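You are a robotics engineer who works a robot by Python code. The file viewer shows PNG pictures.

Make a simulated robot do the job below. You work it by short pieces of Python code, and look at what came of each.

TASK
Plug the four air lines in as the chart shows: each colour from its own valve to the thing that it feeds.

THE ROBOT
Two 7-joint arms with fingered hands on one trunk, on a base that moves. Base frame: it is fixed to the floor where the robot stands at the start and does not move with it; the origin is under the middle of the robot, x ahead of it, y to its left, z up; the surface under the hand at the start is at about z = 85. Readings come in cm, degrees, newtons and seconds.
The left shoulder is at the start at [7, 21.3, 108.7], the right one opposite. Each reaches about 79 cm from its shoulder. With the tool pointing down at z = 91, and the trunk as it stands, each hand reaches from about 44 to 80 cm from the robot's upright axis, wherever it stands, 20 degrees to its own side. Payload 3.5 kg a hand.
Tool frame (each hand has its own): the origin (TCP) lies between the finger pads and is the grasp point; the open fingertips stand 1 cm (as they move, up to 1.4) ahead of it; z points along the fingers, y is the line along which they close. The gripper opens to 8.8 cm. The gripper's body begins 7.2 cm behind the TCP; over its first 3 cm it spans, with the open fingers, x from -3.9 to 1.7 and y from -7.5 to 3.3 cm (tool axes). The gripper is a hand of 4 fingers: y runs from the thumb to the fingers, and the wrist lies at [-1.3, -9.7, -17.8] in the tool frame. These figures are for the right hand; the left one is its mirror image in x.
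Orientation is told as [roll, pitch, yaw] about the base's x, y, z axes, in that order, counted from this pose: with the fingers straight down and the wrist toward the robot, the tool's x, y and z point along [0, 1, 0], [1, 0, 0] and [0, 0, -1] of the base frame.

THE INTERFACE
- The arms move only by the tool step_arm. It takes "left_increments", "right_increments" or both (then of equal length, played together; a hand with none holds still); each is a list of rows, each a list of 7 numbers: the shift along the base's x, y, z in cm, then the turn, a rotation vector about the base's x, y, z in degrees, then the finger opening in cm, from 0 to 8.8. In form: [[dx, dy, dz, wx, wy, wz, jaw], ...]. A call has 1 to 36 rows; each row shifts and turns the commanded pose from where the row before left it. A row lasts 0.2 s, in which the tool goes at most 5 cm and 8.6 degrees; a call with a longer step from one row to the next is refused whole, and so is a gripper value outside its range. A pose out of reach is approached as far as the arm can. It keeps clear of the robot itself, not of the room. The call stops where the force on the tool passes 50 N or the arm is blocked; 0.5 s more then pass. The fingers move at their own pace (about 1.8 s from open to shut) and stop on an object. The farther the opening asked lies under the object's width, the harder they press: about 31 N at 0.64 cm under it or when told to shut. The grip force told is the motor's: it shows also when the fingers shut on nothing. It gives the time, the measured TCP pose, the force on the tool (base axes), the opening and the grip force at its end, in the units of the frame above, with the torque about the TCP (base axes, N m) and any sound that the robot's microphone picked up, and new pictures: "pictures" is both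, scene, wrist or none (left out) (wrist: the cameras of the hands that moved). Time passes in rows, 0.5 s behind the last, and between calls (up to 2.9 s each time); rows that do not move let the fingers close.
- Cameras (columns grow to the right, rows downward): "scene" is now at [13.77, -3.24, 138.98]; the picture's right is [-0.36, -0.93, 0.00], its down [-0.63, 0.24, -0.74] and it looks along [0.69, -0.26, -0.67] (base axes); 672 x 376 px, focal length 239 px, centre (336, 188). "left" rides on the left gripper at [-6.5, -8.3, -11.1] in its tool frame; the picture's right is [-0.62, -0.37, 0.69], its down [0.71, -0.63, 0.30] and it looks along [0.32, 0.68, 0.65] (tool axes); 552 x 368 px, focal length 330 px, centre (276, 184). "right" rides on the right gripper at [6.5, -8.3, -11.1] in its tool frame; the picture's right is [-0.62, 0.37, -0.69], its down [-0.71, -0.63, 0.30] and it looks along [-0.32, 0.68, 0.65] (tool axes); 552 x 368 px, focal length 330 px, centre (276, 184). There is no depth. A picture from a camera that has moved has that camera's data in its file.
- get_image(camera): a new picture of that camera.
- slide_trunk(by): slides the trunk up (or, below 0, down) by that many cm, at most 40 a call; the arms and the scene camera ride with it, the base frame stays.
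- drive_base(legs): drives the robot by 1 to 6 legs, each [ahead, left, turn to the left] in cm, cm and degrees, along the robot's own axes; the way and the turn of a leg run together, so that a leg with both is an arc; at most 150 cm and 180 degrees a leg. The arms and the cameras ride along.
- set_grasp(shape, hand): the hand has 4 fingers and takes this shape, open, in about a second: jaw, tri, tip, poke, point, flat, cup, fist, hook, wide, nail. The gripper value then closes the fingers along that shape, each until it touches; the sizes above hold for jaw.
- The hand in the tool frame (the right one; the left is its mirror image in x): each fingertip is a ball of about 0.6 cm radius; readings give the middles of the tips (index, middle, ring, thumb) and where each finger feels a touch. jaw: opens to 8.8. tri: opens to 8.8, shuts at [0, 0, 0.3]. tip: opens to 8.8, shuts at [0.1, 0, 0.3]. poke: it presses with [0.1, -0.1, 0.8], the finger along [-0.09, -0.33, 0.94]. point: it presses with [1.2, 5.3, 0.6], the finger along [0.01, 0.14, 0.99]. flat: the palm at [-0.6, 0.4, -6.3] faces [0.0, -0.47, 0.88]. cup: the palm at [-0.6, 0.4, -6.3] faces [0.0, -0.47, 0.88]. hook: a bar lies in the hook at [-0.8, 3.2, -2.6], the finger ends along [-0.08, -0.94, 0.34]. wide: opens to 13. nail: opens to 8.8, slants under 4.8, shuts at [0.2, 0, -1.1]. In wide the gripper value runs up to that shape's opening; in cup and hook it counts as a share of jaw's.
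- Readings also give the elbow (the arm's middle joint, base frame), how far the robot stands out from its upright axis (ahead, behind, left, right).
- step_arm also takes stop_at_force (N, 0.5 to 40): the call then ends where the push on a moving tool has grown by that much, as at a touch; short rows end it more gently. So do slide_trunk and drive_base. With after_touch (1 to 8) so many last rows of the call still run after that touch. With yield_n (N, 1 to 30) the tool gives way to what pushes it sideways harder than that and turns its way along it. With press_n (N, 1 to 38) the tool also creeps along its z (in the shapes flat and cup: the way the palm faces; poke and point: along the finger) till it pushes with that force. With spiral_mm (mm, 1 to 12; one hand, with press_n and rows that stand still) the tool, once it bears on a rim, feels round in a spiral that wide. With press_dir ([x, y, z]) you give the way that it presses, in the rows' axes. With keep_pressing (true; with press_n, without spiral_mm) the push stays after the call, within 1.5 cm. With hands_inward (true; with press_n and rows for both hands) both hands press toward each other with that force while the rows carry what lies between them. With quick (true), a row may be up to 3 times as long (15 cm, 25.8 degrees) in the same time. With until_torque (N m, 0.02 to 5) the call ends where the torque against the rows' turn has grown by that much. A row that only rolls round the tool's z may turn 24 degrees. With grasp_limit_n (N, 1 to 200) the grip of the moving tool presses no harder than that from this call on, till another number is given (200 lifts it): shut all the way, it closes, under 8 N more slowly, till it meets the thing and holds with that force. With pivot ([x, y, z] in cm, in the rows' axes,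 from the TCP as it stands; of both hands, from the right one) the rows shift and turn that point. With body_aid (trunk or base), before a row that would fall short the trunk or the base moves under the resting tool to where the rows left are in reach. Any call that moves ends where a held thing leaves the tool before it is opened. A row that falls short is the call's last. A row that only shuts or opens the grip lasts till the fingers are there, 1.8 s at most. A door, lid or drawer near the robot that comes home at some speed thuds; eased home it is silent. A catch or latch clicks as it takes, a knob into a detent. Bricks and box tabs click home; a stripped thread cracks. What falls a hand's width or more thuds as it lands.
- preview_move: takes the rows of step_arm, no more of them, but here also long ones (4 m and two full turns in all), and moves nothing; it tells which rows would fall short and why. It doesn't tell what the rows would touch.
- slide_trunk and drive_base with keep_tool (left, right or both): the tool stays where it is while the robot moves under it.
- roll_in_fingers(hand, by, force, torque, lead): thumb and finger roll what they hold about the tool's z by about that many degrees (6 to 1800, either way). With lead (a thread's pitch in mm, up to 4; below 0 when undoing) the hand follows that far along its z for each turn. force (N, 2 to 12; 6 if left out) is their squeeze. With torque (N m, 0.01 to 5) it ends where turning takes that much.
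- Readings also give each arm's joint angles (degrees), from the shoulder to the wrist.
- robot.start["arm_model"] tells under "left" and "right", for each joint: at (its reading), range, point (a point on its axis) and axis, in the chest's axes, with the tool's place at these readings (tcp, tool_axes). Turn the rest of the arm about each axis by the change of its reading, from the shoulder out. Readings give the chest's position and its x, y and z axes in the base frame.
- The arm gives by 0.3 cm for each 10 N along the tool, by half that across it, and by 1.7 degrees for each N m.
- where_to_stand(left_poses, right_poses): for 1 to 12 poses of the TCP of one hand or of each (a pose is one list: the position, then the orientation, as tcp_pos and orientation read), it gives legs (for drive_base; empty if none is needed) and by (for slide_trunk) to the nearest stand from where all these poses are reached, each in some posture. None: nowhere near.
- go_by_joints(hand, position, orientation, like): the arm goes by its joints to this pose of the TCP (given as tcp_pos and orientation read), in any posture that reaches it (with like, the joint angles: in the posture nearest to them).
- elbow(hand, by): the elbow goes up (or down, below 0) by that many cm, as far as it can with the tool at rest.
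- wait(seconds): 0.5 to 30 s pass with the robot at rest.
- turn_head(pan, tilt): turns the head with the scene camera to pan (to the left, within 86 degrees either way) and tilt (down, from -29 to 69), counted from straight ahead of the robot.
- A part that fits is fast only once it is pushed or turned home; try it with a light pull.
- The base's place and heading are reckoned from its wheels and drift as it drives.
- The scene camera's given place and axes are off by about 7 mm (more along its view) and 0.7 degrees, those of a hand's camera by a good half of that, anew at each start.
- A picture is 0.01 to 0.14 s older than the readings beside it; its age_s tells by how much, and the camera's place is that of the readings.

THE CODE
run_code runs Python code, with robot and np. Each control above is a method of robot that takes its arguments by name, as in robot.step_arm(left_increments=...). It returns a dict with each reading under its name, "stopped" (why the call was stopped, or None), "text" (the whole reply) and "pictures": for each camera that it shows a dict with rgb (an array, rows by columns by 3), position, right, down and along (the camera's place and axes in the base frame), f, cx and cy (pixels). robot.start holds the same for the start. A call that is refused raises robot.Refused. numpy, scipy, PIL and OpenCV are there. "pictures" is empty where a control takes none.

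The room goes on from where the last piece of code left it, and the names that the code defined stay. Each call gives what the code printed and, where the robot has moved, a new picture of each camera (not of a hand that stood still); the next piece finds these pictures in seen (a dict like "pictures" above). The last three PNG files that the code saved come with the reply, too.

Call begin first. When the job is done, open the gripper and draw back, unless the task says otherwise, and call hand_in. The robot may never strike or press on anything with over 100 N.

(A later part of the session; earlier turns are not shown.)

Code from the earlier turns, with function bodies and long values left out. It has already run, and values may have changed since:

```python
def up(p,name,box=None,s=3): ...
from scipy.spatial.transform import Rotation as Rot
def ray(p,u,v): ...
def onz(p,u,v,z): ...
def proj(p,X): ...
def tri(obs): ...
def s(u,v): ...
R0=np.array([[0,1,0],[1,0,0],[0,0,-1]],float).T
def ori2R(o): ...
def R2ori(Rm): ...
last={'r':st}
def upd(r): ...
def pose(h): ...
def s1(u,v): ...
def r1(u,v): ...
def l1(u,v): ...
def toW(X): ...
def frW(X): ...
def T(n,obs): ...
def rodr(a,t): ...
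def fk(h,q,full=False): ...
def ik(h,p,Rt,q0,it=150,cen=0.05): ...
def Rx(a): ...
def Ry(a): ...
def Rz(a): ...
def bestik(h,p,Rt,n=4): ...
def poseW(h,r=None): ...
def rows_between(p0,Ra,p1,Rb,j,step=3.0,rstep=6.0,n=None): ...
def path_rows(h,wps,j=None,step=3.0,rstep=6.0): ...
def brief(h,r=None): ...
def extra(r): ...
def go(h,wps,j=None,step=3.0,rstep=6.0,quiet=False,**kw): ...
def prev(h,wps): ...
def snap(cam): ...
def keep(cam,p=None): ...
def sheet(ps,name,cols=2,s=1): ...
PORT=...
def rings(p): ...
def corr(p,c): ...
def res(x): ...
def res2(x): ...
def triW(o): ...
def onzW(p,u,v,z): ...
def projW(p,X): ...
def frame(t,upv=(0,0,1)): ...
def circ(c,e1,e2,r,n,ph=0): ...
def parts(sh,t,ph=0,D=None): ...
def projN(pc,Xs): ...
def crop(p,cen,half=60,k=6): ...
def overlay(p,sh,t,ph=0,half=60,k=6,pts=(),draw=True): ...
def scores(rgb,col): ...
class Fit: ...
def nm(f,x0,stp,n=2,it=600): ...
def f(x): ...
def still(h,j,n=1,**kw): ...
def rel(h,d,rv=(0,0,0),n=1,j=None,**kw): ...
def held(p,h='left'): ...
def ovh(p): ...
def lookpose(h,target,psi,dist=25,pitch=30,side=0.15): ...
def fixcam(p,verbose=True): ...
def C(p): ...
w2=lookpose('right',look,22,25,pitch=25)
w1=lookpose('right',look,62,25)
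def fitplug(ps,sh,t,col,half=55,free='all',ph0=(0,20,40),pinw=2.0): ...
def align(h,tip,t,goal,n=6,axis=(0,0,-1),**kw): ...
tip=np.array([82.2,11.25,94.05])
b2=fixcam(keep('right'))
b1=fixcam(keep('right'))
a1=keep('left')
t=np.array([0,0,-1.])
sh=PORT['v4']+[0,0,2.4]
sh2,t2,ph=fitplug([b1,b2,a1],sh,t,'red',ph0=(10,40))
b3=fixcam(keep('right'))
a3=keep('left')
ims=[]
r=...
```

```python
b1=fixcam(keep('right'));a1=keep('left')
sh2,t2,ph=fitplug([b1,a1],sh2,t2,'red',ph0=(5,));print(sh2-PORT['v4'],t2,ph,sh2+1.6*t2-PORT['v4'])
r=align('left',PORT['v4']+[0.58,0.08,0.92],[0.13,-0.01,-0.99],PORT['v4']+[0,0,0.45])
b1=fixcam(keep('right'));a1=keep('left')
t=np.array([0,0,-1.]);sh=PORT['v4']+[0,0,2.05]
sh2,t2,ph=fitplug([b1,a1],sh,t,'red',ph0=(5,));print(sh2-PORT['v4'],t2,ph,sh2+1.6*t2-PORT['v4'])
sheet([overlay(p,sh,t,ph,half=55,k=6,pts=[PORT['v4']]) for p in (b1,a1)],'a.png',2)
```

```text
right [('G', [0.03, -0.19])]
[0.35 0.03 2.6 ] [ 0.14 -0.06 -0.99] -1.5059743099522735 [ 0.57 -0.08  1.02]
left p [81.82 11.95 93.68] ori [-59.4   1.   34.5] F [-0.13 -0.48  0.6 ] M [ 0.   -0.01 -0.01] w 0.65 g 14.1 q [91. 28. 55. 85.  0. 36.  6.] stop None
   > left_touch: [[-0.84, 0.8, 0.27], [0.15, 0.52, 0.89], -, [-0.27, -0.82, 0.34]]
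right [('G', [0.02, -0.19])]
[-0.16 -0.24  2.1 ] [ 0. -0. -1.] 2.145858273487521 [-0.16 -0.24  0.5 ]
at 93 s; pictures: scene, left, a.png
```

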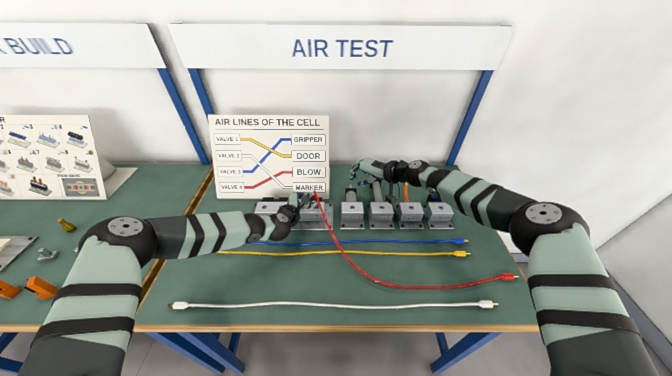

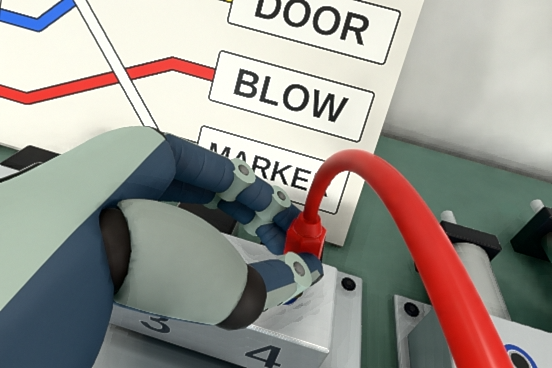

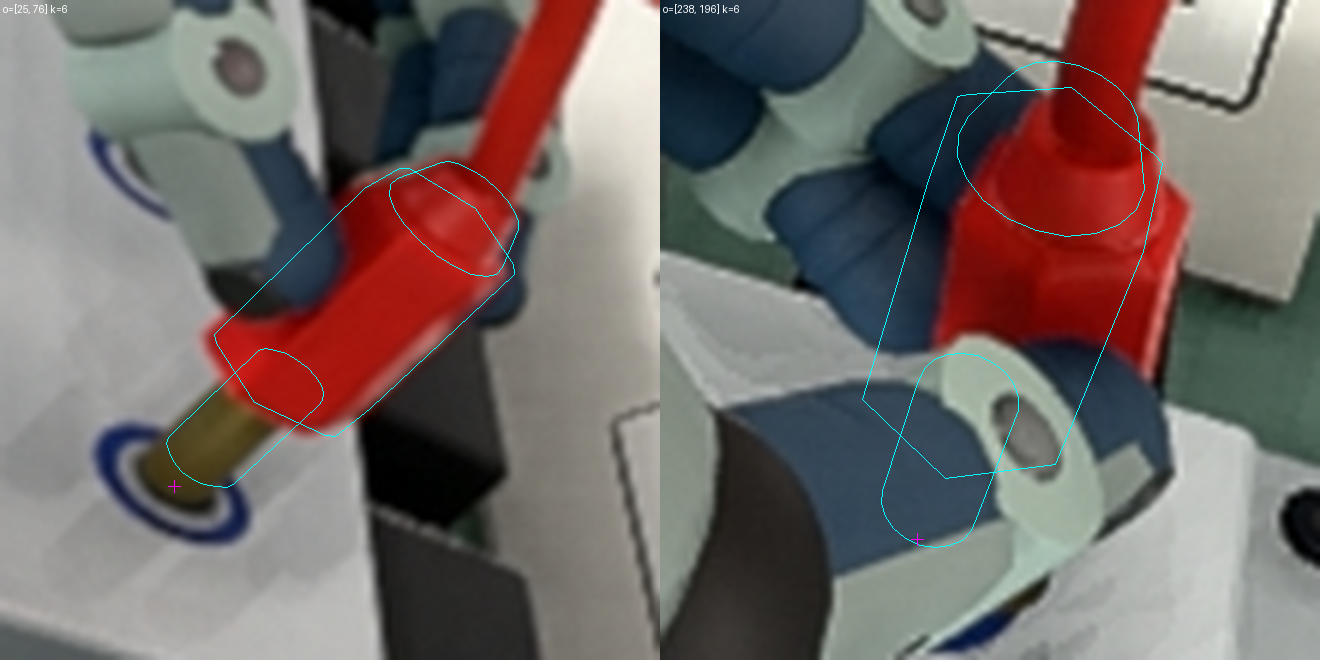

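```python
go('right',[w2],quiet=True)
b2=fixcam(keep('right'));a1=keep('left')
sh2,t2,ph=fitplug([b1,b2,a1],sh+[-0.1,-0.4,0],np.array([0,-0.1,-1]),'red',ph0=(5,35));print(sh2-PORT['v4'],t2,ph,sh2+1.6*t2-PORT['v4'])
sheet([overlay(p,sh2,t2,ph,half=55,k=5,pts=[PORT['v4']]) for p in (b1,b2,a1)],'a.png',3)
```

```text
right [('G', [-0.01, -0.02])]
[-0.26 -0.4   2.11] [-0.03 -0.11 -0.99] 49.85446551625644 [-0.3  -0.57  0.52]
at 95 s; pictures: scene, right, a.png
```

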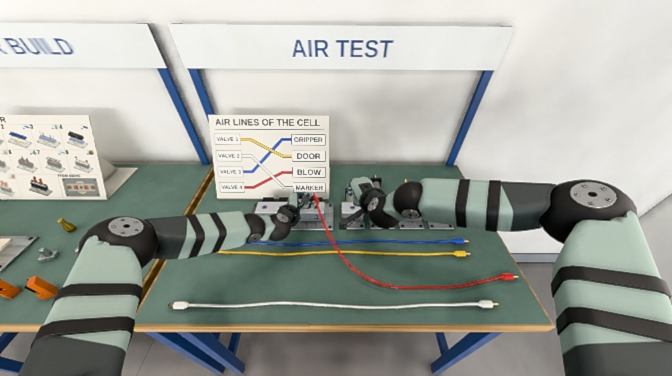

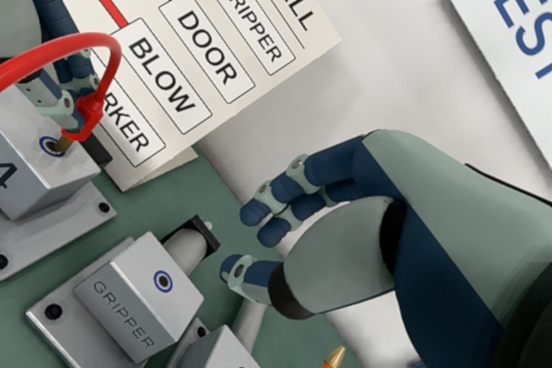

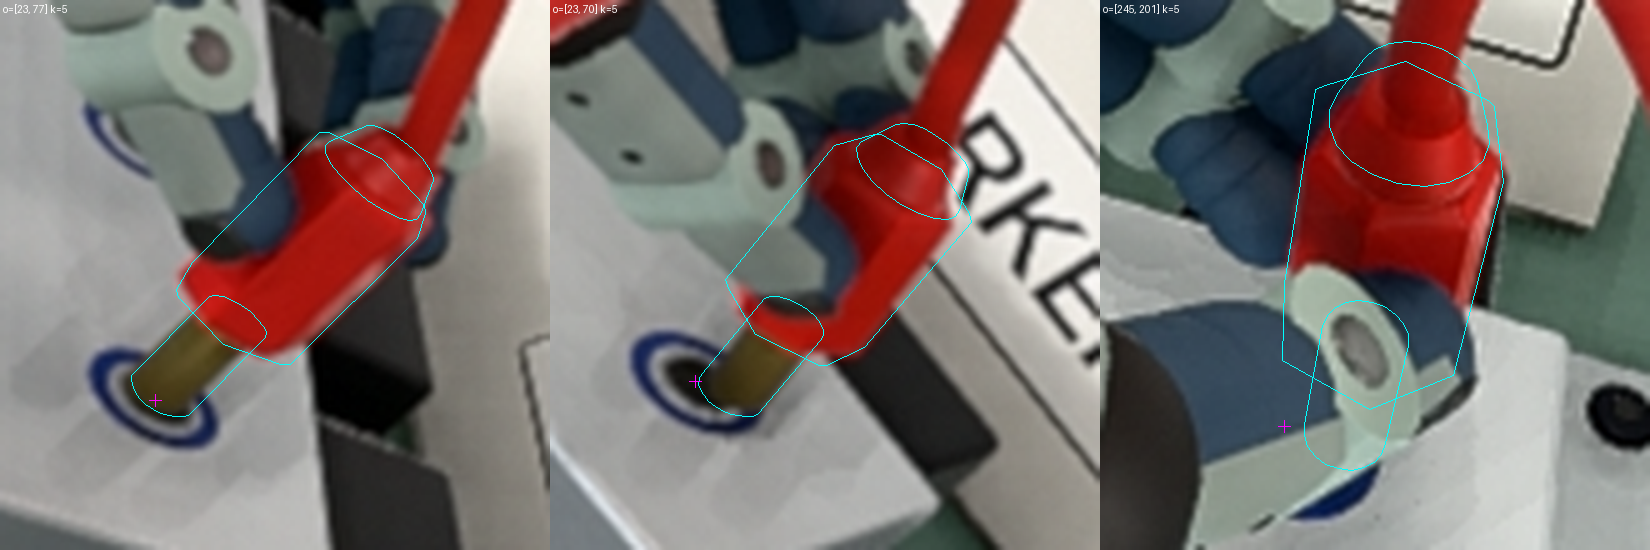

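```python
r=align('left',PORT['v4']+[-0.28,-0.55,0.52],[-0.03,-0.10,-0.99],PORT['v4']+[0,0,0.25],n=3)
b2=snap('right');b2['cam']='right'
r=still('left',0,10,press_n=8,press_dir=[0,0,-1],spiral_mm=5)
b3=keep('right');a1=keep('left')
t=np.array([0,0,-1.]);sh=PORT['v4']+[0,0,1]
sheet([overlay(p,sh,t,ph,half=55,k=5,pts=[PORT['v4']],draw=False) for p in (b2,b3,a1)],'a.png',3)
```

```text
left p [82.09 12.26 93.66] ori [-55.3  -3.5  34.4] F [-0.56 -0.23 -0.2 ] M [ 0.04 -0.01  0.  ] w 0.71 g 13.9 q [92. 26. 54. 85.  2. 39.  4.] stop None
   > left_touch: [[-0.79, 0.73, 0.33], [0.11, 0.64, 0.92], -, [-0.22, -0.79, 0.23]]
left p [81.83 12.84 91.85] ori [-55.2  -3.6  34.7] F [0.33 1.32 0.3 ] M [-0.01  0.02 -0.01] w 0.01 g 11.2 q [91. 26. 52. 84. -1. 39.  3.] stop stopped in row 10 (left hand): the held thing left the tool; the commanded pose is now the measured one
   > left_mean force: [-0.47, 2.52, 4.23]
   > right_mean force: [0.02, -0.09, 0.0]
   > the left tool went since the first touch: [-0.06, 0.38, -0.6]
   > stopped in row 10 (left hand): the held thing left the tool; the commanded pose is now the measured one
at 101 s; pictures: scene, left, a.png
```

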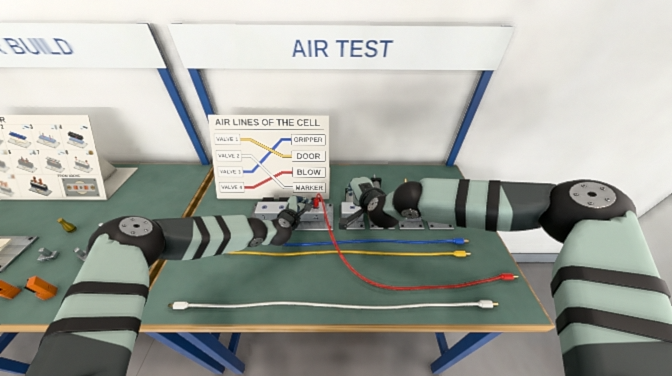

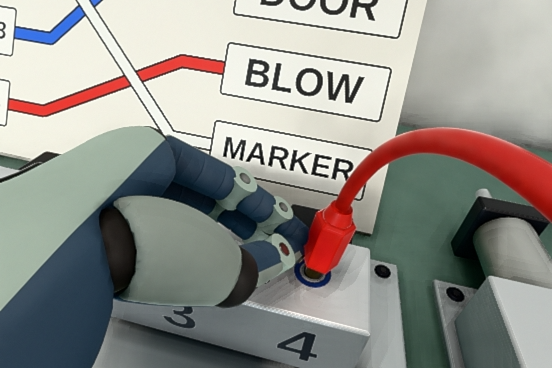

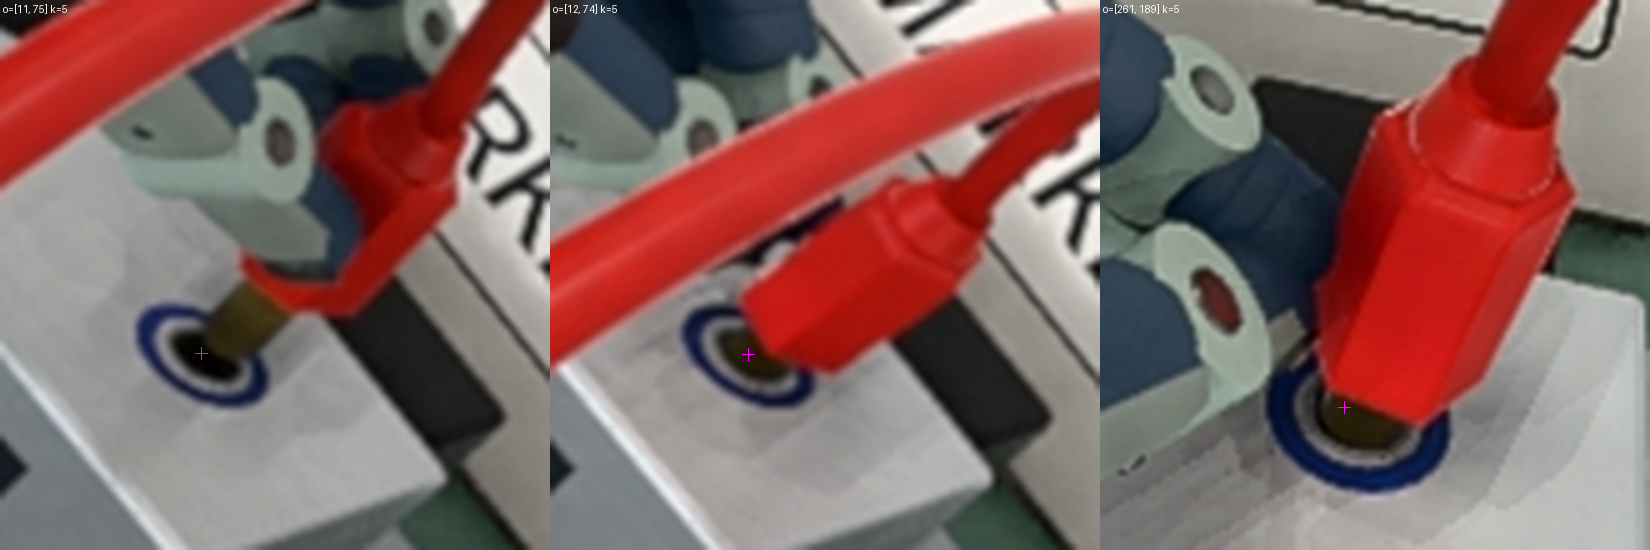

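```python
p,Rm=poseW('left')
r=rel('left',-Rm[:,2]*0.8+[0,0,0.3],n=3,j=0)
r=still('left',3.6,2)
b2=fixcam(keep('right'));a1=fixcam(keep('left'))
sh2,t2,ph=fitplug([b2,a1],PORT['v4']+[0,-0.15,0.8],np.array([0,0.15,-1]),'red',ph0=(5,25,45),pinw=1);print(sh2-PORT['v4'],t2,ph,sh2+1.6*t2-PORT['v4'])
sheet([overlay(p,sh2,t2,ph,half=55,k=6,pts=[PORT['v4']]) for p in (b2,a1)],'a.png',2)
```

```text
left p [81.43 13.27 92.69] ori [-55.3  -3.6  34.7] F [-0.08  0.19  1.1 ] M [ 0.05 -0.01 -0.02] w 0.01 g 10.3 q [92. 28. 52. 86. -0. 40.  3.] stop None
left p [81.42 13.25 92.67] ori [-55.3  -3.6  34.7] F [ 0.36 -0.61 -1.  ] M [-0.01 -0.    0.  ] w 3.54 g 0.0 q [92. 28. 52. 86. -0. 40.  3.] stop None
   > left_mean force: [0.25, -0.06, 0.02]
   > right_mean force: [0.18, 0.1, -0.11]
right [('G', [-0.02, 0.0])]
left []
[ 0.08 -0.07  0.82] [ 0.09  0.06 -0.99] 34.459668058080894 [ 0.21  0.03 -0.77]
at 104 s; pictures: scene, left, a.png
```

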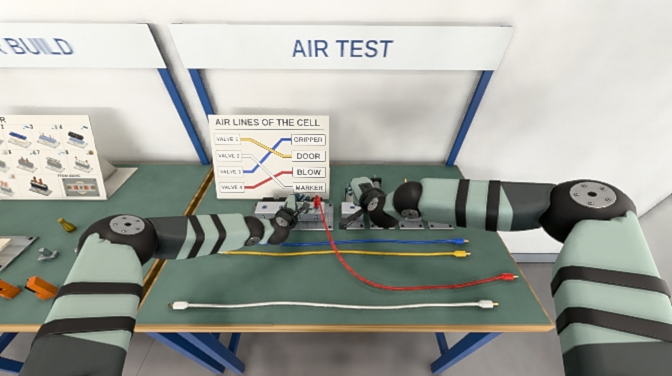

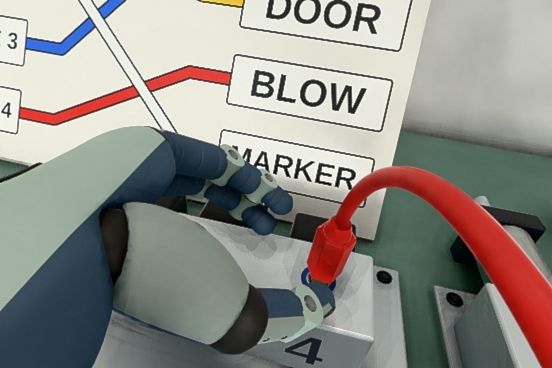

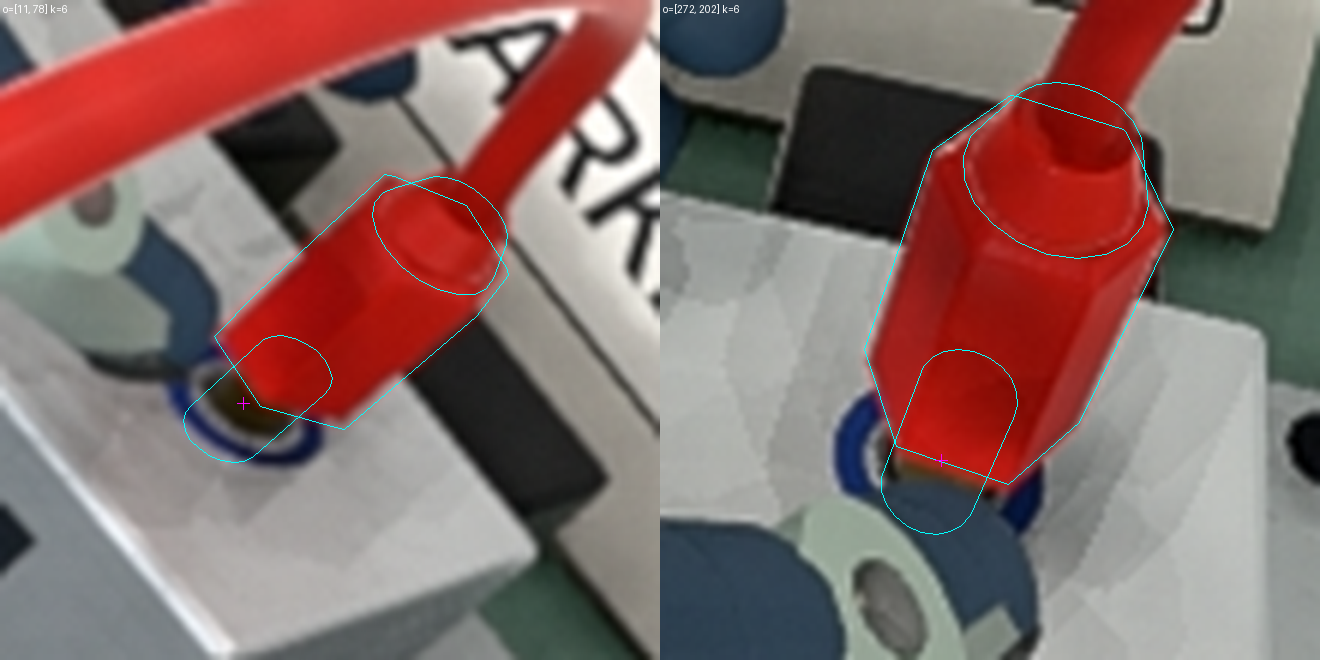

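```python
go('right',[w1],quiet=True)
Rg=Rz(48)@Rx(-73)@R0
g=sh2-1.6*t2
tcp=g-Rg@np.array([0,-0.08,0.1])
print(tcp)
go('left',[(tcp-Rg[:,2]*1.2+[0,0,0.3],Rg),(tcp,Rg)],j=3.6,step=0.6,rstep=3,stop_at_force=5)
r=still('left',0,2,grasp_limit_n=6);print(r['left_fingertips'])
r=still('left',0,3,grasp_limit_n=30);print(r['left_fingertips'])
b1=fixcam(keep('right'));a1=keep('left')
sheet([overlay(p,sh2,t2,ph,half=55,k=6,pts=[PORT['v4']]) for p in (b1,a1)],'a.png',2)
```

```text
[82.17 11.61 92.51]
left p [82.22 11.81 92.42] ori [-72.8  -0.2  47.8] F [-0.02  0.32  0.3 ] M [-0.05 -0.04  0.05] w 3.54 g 0.1 q [ 83.  22.  51.  81. -19.  56.   8.] stop None
left p [82.22 11.82 92.47] ori [-72.8  -0.2  47.9] F [-0.45  0.57  0.2 ] M [ 0.01 -0.01 -0.02] w 1.09 g 6.0 q [ 83.  22.  51.  81. -19.  56.   8.] stop None
   > left_mean force: [-0.17, 0.12, 0.15]
   > left_touch: [[-0.73, 0.45, 0.26], [0.82, 0.58, 0.37], -, [0.03, -1.02, 0.21]]
   > right_mean force: [-0.01, -0.01, -0.07]
[[-0.65, 0.86, 0.31], [0.68, 1.03, 0.32], [2.06, -0.63, -5.17], [-0.01, -1.4, 0.28]]
left p [82.22 11.85 92.46] ori [-72.8  -0.2  47.9] F [ 0.16  0.93 -0.4 ] M [0.04 0.02 0.  ] w 0.78 g 29.7 q [ 83.  22.  51.  81. -19.  56.   8.] stop None
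   > left_mean force: [0.62, 0.26, 0.37]
   > left_touch: [[-0.71, 0.65, 0.12], [0.9, 0.64, 0.3], -, [0.02, -0.9, 0.09]]
   > right_mean force: [0.12, -0.32, -0.05]
[[-0.79, 0.93, 0.25], [0.81, 0.89, 0.29], [2.1, -0.41, -5.34], [0.04, -1.21, 0.2]]
right [('G', [0.04, -0.2])]
at 111 s; pictures: scene, right, left, a.png
```

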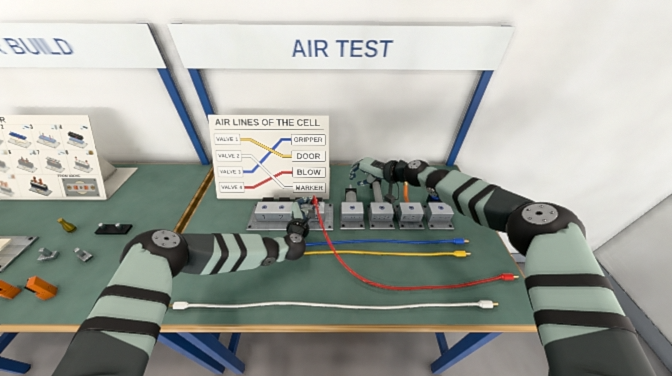

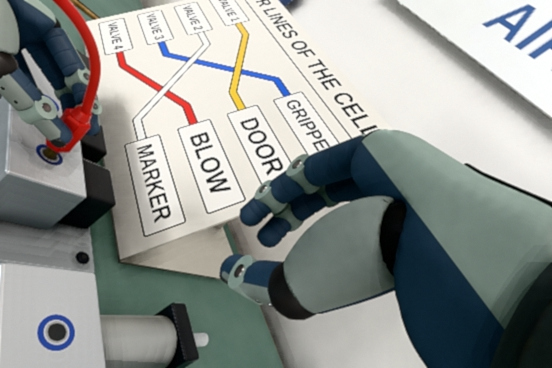

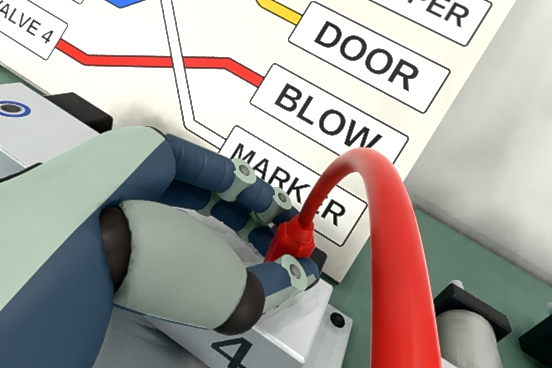

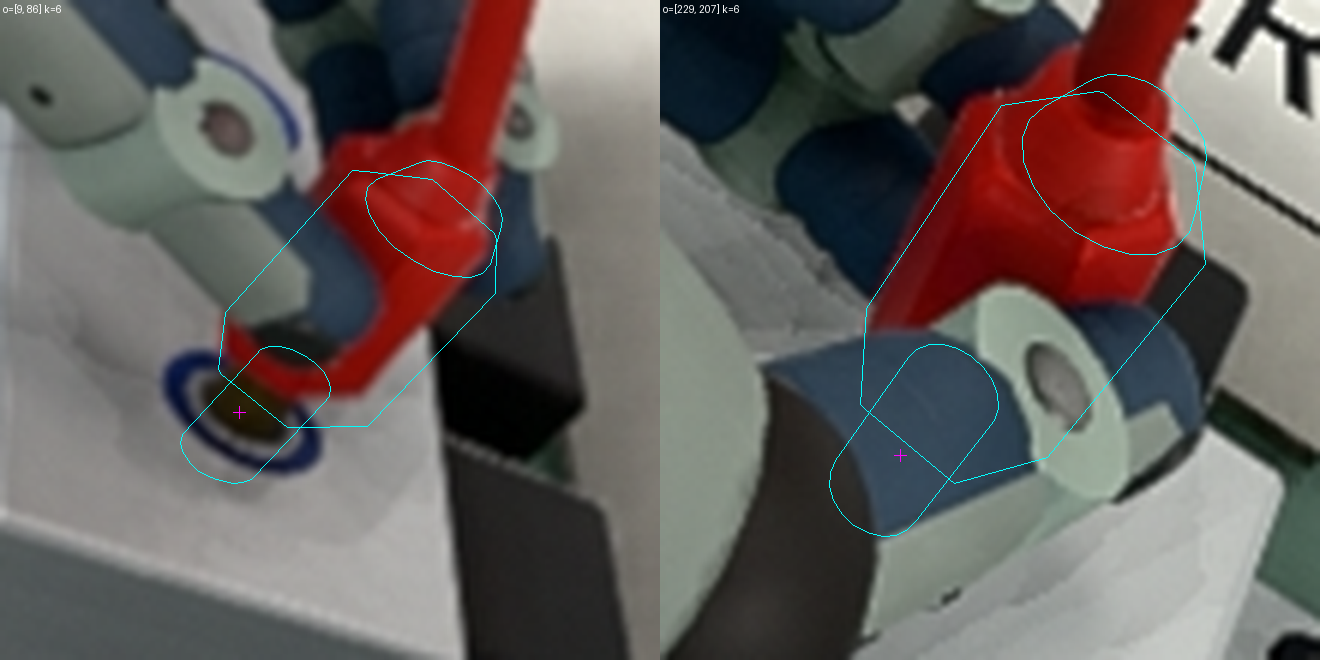

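```python
def pushsteps(h,n,d=0.15,fmax=22,lat=0.012):
    adj=np.zeros(3)
    for i in range(n):
        rows=[[*map(float,frW(np.array([0,0,-d])+adj)),0,0,0,0],[0]*7,[0]*7]
        r=upd(robot.step_arm(**{h+'_increments':rows}))
        F=toW(r.get(h+'_mean force',r[h+'_force']));p,_=poseW(h)
        snd=[l for l in r['text'].split('\n') if 'sound' in l or 'heard' in l or 'click' in l]
        print(i,p,F,r[h+'_width'],r[h+'_grip_force'],snd,r['stopped'] or '')
        adj=np.clip(np.r_[F[:2],0]*lat,-0.06,0.06)
        if F[2]>fmax or r['stopped']: break
    return r
r=pushsteps('left',10)
b1=keep('right');a1=keep('left')
extra(r)
sheet([overlay(p,PORT['v4']+[0,0,0.0],[0,0,-1],ph,half=55,k=6,pts=[PORT['v4']]) for p in (b1,a1)],'a.png',2)
```

```text
0 [82.15 11.8  92.45] [1.21 0.66 1.66] 0.79 30.1 [] 
1 [82.17 11.82 92.4 ] [0.03 1.28 4.07] 0.79 30.9 [] 
2 [82.36 11.88 92.38] [-0.08  1.02  5.73] 0.77 29.6 [] 
3 [82.14 11.86 92.06] [0.02 1.4  6.01] 0.77 30.0 [] 
4 [82.12 11.86 92.03] [0.87 1.95 7.04] 0.76 30.1 [] 
5 [82.12 11.86 92.01] [0.34 1.39 9.54] 0.74 30.3 [] 
6 [82.24 11.84 91.99] [ 1.    1.73 11.94] 0.73 29.9 [] 
7 [82.38 11.81 92.06] [-0.98  1.4  13.76] 0.74 30.1 [] 
8 [82.39 11.81 92.04] [-0.15  1.47 16.5 ] 0.75 30.4 [] 
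9 [82.38 11.82 92.04] [-0.8   0.59 16.87] 0.75 30.0 [] 
   > left_mean force: [-0.52, 0.85, 16.87]
   > left_touch: [[-0.7, 0.75, 0.04], [0.74, 0.56, 0.32], [3.06, 1.44, -2.9], [-0.05, -0.89, 0.12]]
   > right_mean force: [-0.14, -0.19, 0.23]
at 118 s; pictures: scene, left, a.png
```

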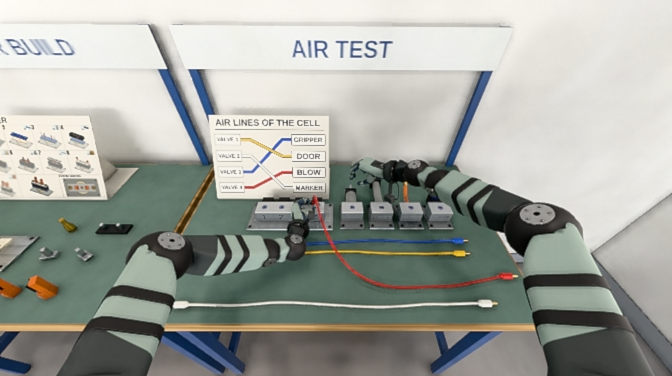

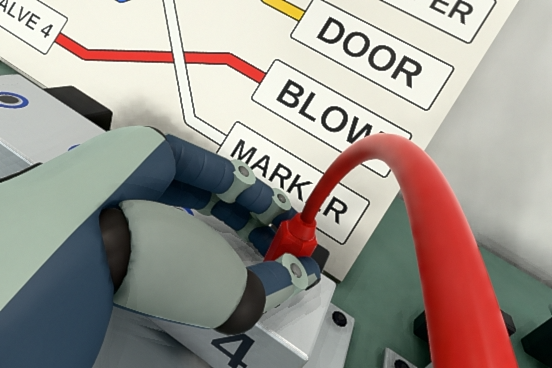

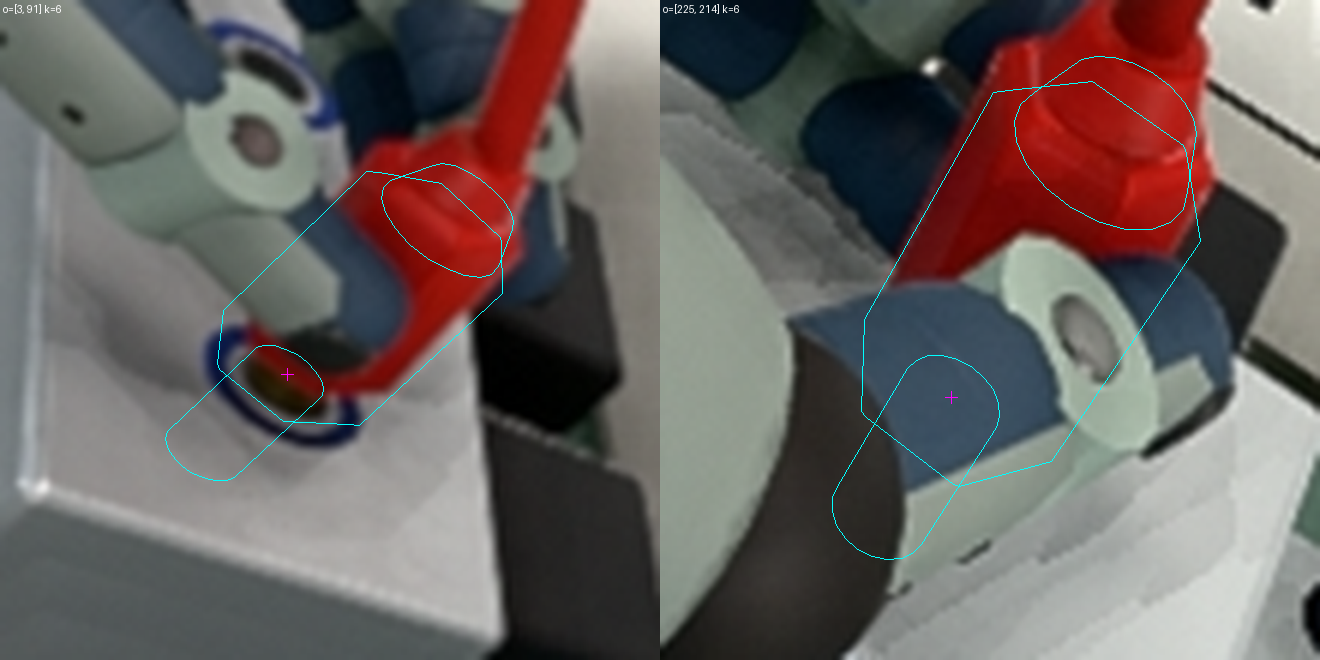

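```python
r=rel('left',[0,0,0.95],n=3)
r=still('left',3.2,2)
b1=fixcam(keep('right'));a1=keep('left')
sh2,t2,ph=fitplug([b1,a1],PORT['v4']+[0,0,0.5],np.array([0,0.0,-1]),'red',ph0=(5,25,45),pinw=0.5);print(sh2-PORT['v4'],t2,ph,sh2+1.6*t2-PORT['v4'])
sheet([overlay(p,sh2,t2,ph,half=55,k=6,pts=[PORT['v4']]) for p in (b1,a1)],'a.png',2)
```

```text
left p [82.36 11.78 92.04] ori [-72.8  -0.1  47.9] F [ 1.99 -0.92  5.  ] M [-0.03  0.14  0.01] w 0.73 g 30.2 q [ 82.  21.  51.  80. -19.  55.   9.] stop None
   > left_touch: [[-0.76, 0.7, 0.11], [0.65, 0.57, 0.31], [3.16, 1.5, -2.77], [0.09, -0.92, 0.12]]
left p [82.21 11.81 92.17] ori [-72.6  -0.1  47.9] F [-0.17  0.69  1.4 ] M [ 0.04  0.02 -0.01] w 3.27 g 0.0 q [ 82.  21.  51.  80. -18.  55.   9.] stop None
   > left_mean force: [-0.21, -0.38, 1.16]
   > left_touch: [-, -, [3.1, 2.2, -2.78], -]
   > right_mean force: [0.15, 0.02, -0.06]
right [('G', [-0.07, -0.08])]
[ 0.09 -0.03  0.61] [ 0.08 -0.01 -1.  ] 46.8354219741221 [ 0.22 -0.04 -0.99]
at 122 s; pictures: scene, left, a.png
```

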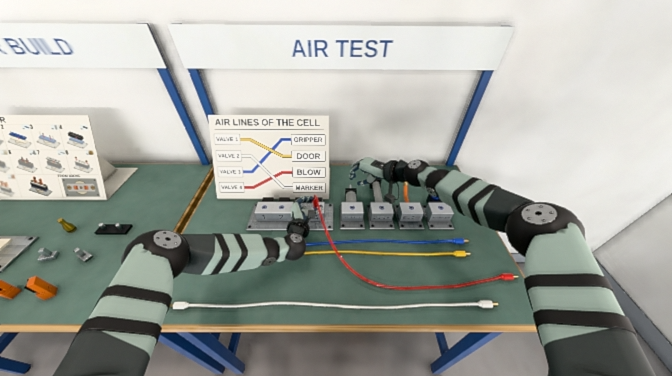

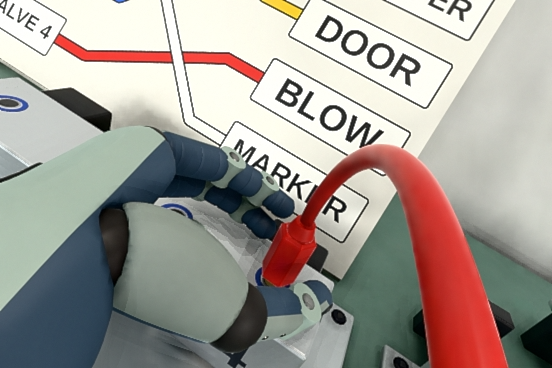

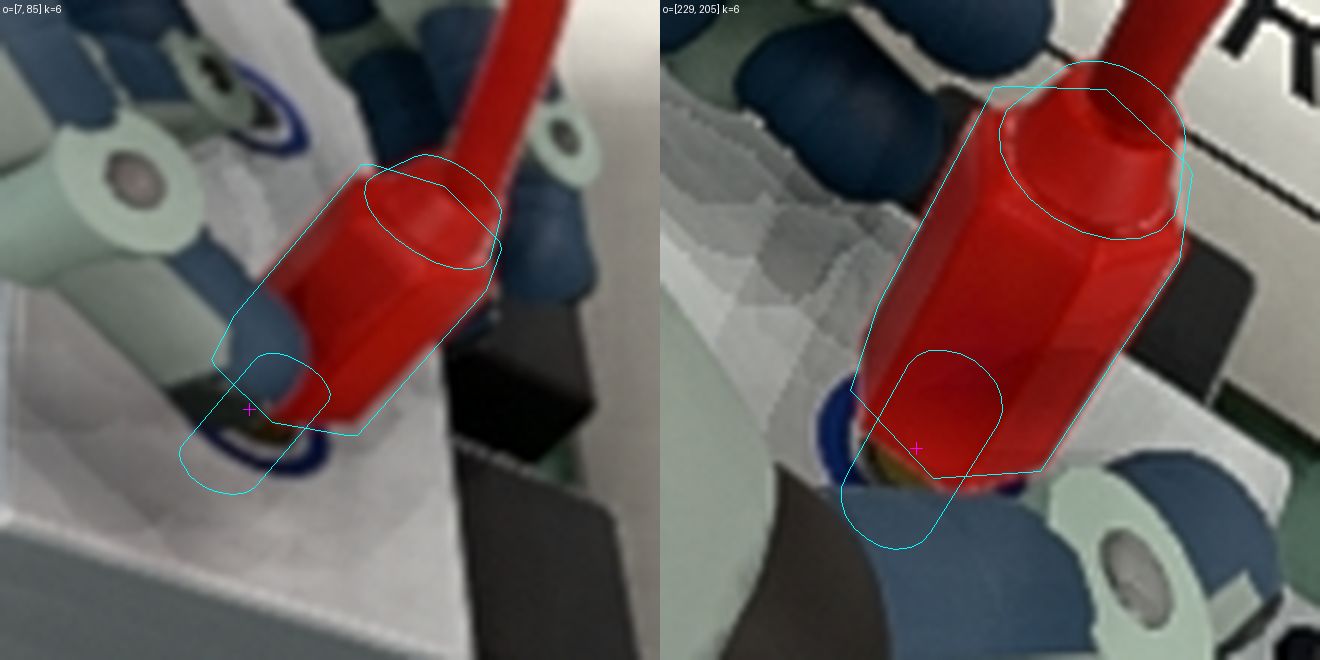

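```python
Rg=Rz(48)@Rx(-58)@R0
g=PORT['v4']+[-0.05,0,0.58+1.8]
tcp=g-Rg@np.array([0,-0.1,0.12])
print(tcp)
rel('left',[0,0,0.5],n=2)
go('left',[(tcp,Rg)],j=3.2,step=0.6,rstep=3,stop_at_force=5)
r=still('left',0,2,grasp_limit_n=6);print(r['left_fingertips'])
r=still('left',0,3,grasp_limit_n=30);print(r['left_fingertips'])
r=pushsteps('left',12)
b1=keep('right');a1=keep('left')
extra(r)
sheet([overlay(p,PORT['v4']+[0,0,0.0],[0,0,-1],ph,half=55,k=6,pts=[PORT['v4']]) for p in (b1,a1)],'a.png',2)
```

```text
[82.19 11.8  92.52]
left p [82.21 12.12 92.41] ori [-72.6  -0.1  47.9] F [-0.1   1.04 -0.6 ] M [-0.04  0.01  0.02] w 3.27 g 0.0 q [ 83.  22.  51.  81. -18.  55.   9.] stop None
left p [82.05 11.58 92.57] ori [-58.5   0.2  47.9] F [-0.26  0.11 -0.1 ] M [-0.01 -0.   -0.01] w 3.27 g 0.1 q [83. 24. 67. 84. 13. 53. 10.] stop None
left p [82.23 11.51 92.57] ori [-58.5   0.2  48. ] F [ 3.4   0.41 -0.1 ] M [0.01 0.04 0.03] w 1.06 g 6.1 q [83. 24. 67. 83. 12. 53. 10.] stop None
   > left_mean force: [1.32, 0.04, 0.03]
   > left_touch: [[-0.55, 0.67, 0.09], [0.71, 0.7, 0.36], -, [-0.05, -0.79, 0.17]]
   > right_mean force: [0.1, 0.17, -0.17]
[[-0.73, 1.03, 0.36], [0.74, 1.1, 0.3], [2.02, -0.61, -5.14], [-0.01, -1.36, 0.2]]
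left p [82.27 11.52 92.59] ori [-58.3   0.   48. ] F [ 4.43  1.04 -0.4 ] M [ 0.07  0.04 -0.02] w 0.78 g 30.2 q [83. 24. 68. 83. 13. 53. 10.] stop None
   > left_mean force: [2.77, -0.34, -0.06]
   > left_touch: [[-0.54, 0.87, -0.07], [0.69, 0.76, 0.25], -, [0.01, -0.68, 0.06]]
   > right_mean force: [0.0, 0.11, 0.01]
[[-0.67, 0.8, 0.24], [0.65, 1.06, 0.33], [2.17, -0.39, -5.39], [0.04, -1.01, 0.08]]
0 [82.28 11.51 92.57] [2.44 1.55 2.63] 0.78 30.2 [] 
1 [82.3  11.58 92.44] [0.3  1.72 6.16] 0.79 29.4 [] 
2 [82.29 11.59 92.43] [1.44 1.09 6.53] 0.79 29.8 [] 
3 [82.29 11.6  92.41] [1.08 0.84 8.82] 0.78 29.5 [] 
4 [82.29 11.6  92.4 ] [ 0.84  1.33 10.82] 0.78 29.4 [] 
5 [82.41 11.78 92.49] [ 0.53  0.97 11.87] 0.79 29.7 [] 
6 [82.47 11.76 92.46] [ 0.55  1.2  13.15] 0.81 30.2 [] 
7 [82.32 11.64 92.19] [ 0.83  0.53 13.84] 0.78 29.7 [] 
8 [82.31 11.55 92.1 ] [-0.44 -0.01 14.04] 0.79 29.7 [] 
9 [82.3  11.55 92.05] [-0.62  0.22 15.77] 0.74 30.2 [] 
10 [82.32 11.55 92.06] [ 0.33  0.26 17.61] 0.76 30.0 [] 
11 [82.35 11.78 91.97] [-0.27  0.68 18.04] 0.75 30.3 [] 
   > left_mean force: [0.01, 0.73, 18.04]
   > left_touch: [[-0.85, 0.67, -0.14], [0.53, 0.76, 0.31], -, [-0.3, -0.6, 0.07]]
   > right_mean force: [0.45, -0.01, 0.37]
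at 137 s; pictures: scene, left, a.png
```

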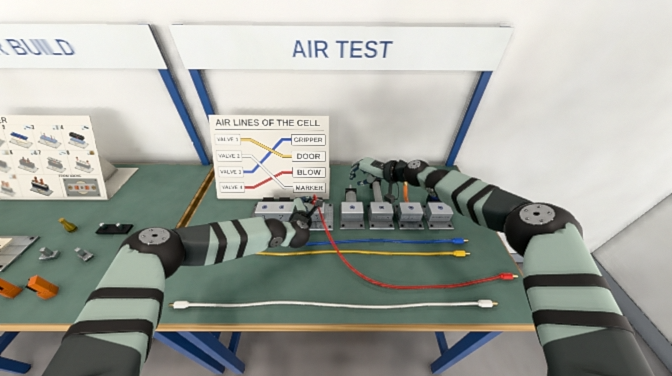

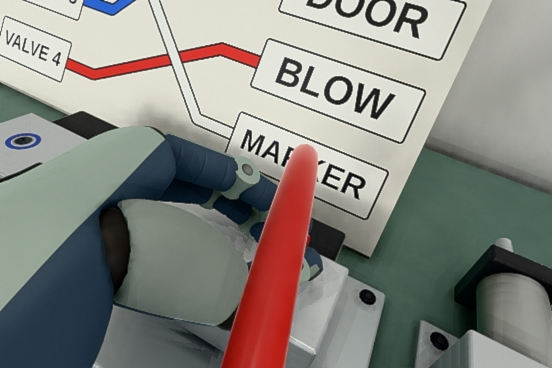

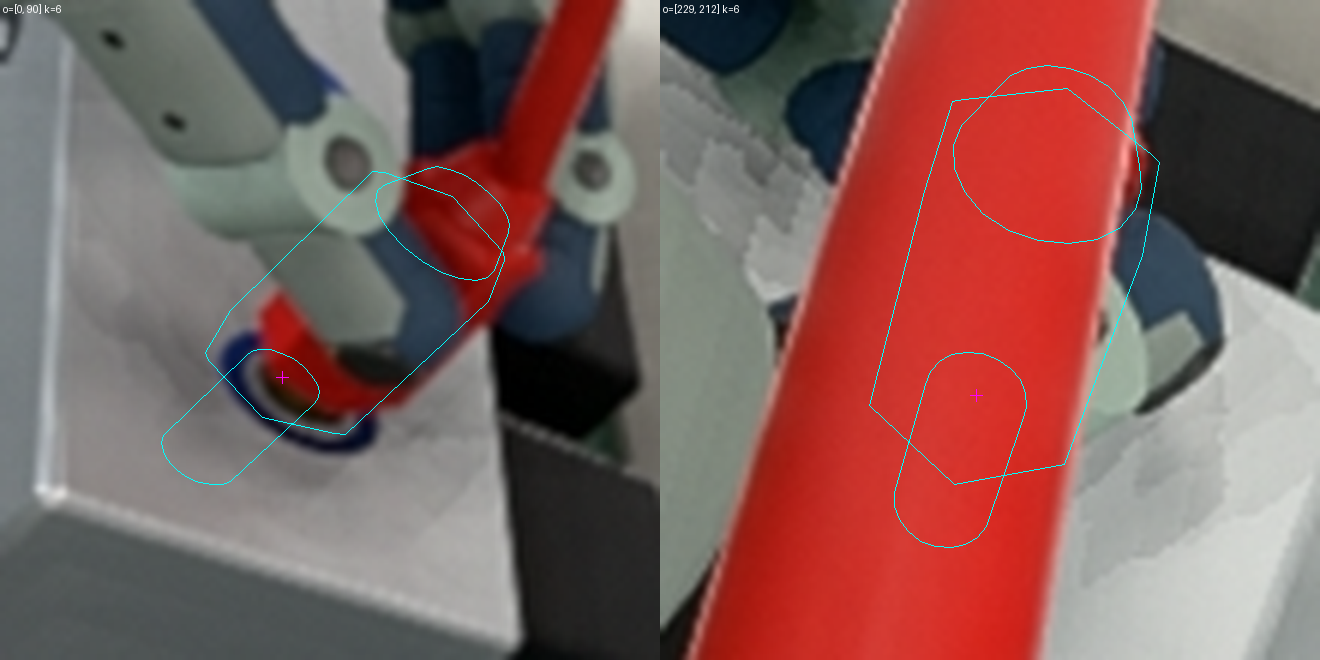

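```python
r=pushsteps('left',8,fmax=30)
b1=keep('right');a1=keep('left')
extra(r)
sheet([overlay(p,PORT['v4']+[0,0,0.0],[0,0,-1],ph,half=55,k=6,pts=[PORT['v4']]) for p in (b1,)],'a.png',1)
```

```text
0 [82.38 11.78 91.92] [-0.03  0.67 18.35] 0.76 29.8 [] 
1 [82.42 11.69 91.57] [ 1.88  0.29 16.11] 0.76 29.4 ['heard: snap'] 
2 [82.44 11.69 91.55] [ 0.7   0.4  17.78] 0.76 29.8 [] 
3 [82.46 11.69 91.52] [-0.14  0.79 19.38] 0.76 30.0 [] 
4 [82.38 11.75 91.42] [ 1.09  1.34 21.61] 0.76 30.1 [] 
5 [82.41 11.76 91.38] [-0.23  0.84 22.79] 0.79 29.6 [] 
6 [82.46 11.77 91.29] [-0.73  0.46 24.78] 0.79 29.9 [] 
7 [82.5  11.69 91.24] [ 0.21  0.37 25.18] 0.79 29.7 [] 
   > left_mean force: [0.33, 0.26, 25.18]
   > left_touch: [[-0.87, 0.72, -0.26], [0.63, 0.69, 0.13], [2.9, 1.5, -2.71], [-0.66, -0.73, 0.03]]
   > right_mean force: [-0.08, -0.31, 0.13]
at 143 s; pictures: scene, left, a.png
```

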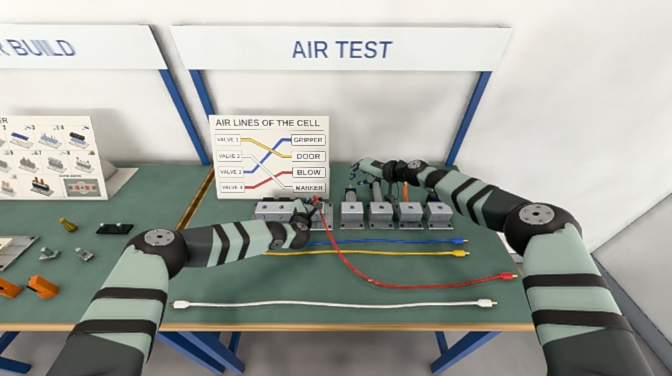

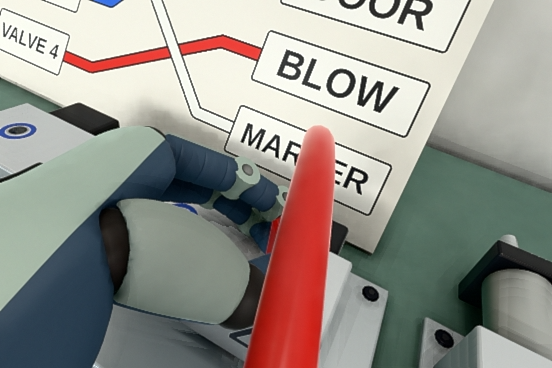

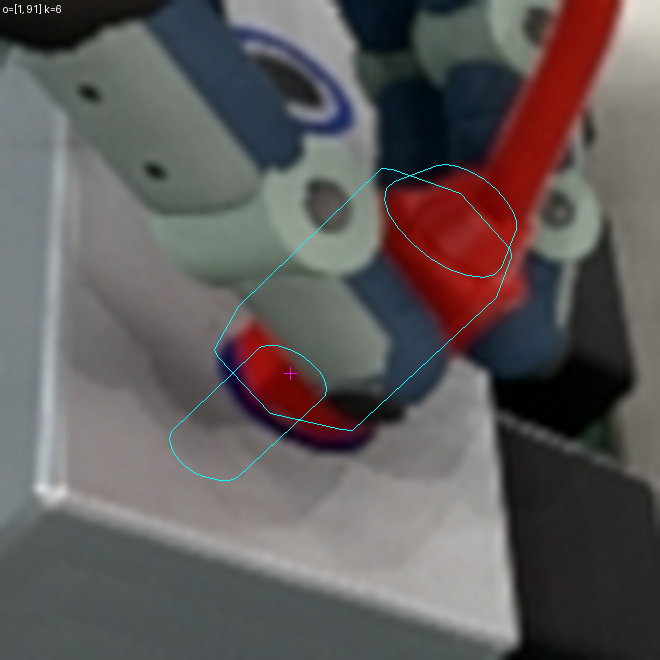

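```python
def pulltest(h,f=-5,n=16):
    for i in range(n):
        F=toW(last['r'].get(h+'_mean force',last['r'][h+'_force']))
        d=0.4 if F[2]>8 else 0.15
        r=upd(robot.step_arm(**{h+'_increments':[[0,0,d,0,0,0,0],[0]*7,[0]*7]}))
        F=toW(r[h+'_mean force']);p,_=poseW(h)
        snd=[l for l in r['text'].split('\n') if 'heard' in l]
        print(i,p,F,snd,r['stopped'] or '')
        if F[2]<f: break
    return r
r=pulltest('left')
b1=keep('right')
rel('left',[0,0,-0.3])
r=still('left',3.2,2)
p,Rm=poseW('left')
r=rel('left',-Rm[:,2]*4+[0,0,1.5],n=5)
b2=keep('right');a1=keep('left')
sheet([overlay(p,PORT['v4']+[0,0,0.0],[0,0,-1],ph,half=55,k=5,pts=[PORT['v4']]) for p in (b1,b2,a1)],'a.png',3)
```

```text
0 [82.49 11.69 91.26] [ 1.05  0.45 21.11] [] 
1 [82.46 11.76 91.29] [ 1.87  0.74 15.74] [] 
2 [82.46 11.79 91.47] [ 3.29  0.41 10.75] [] 
3 [82.41 11.8  91.37] [ 3.44 -0.42  6.17] [] 
4 [82.42 11.81 91.39] [ 3.02 -0.37  3.52] [] 
5 [82.42 11.79 91.4 ] [2.98 0.64 2.57] [] 
6 [82.48 11.59 91.51] [ 2.91 -0.45  0.24] [] 
7 [82.47 11.6  91.55] [ 5.54 -0.7  -0.07] [] 
8 [82.38 11.7  91.74] [ 5.75 -2.33  0.08] [] 
9 [82.36 11.69 91.76] [ 5.98 -1.63  0.12] [] 
10 [82.33 11.7  91.75] [ 5.97 -1.27 -2.09] [] 
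11 [82.33 11.71 91.78] [ 4.84 -1.04 -3.98] [] 
12 [82.34 11.72 91.78] [ 4.99 -0.83 -5.95] [] 
left p [82.35 11.72 91.77] ori [-57.7   0.   47.8] F [ 4.81 -0.96 -4.6 ] M [ 0.15 -0.05  0.01] w 0.73 g 30.2 q [83. 24. 66. 83. 12. 53. 11.] stop None
   > left_touch: [[-0.8, 0.49, -0.11], [0.71, 0.63, 0.34], -, [-0.43, -0.7, 0.12]]
left p [82.21 11.73 91.54] ori [-57.6   0.   47.8] F [ 0.35 -0.07 -0.1 ] M [-0.01 -0.01 -0.03] w 3.22 g 0.1 q [83. 23. 66. 82. 12. 53. 11.] stop None
   > left_mean force: [1.11, -0.4, -0.87]
   > right_mean force: [0.08, -0.01, 0.09]
left p [79.85 14.14 96.04] ori [-58.4   0.1  47.8] F [-0.69  0.37  0.3 ] M [-0.01  0.01  0.01] w 3.22 g 0.0 q [88. 32. 69. 95. 18. 56. 13.] stop None
at 156 s; pictures: scene, left, a.png
```

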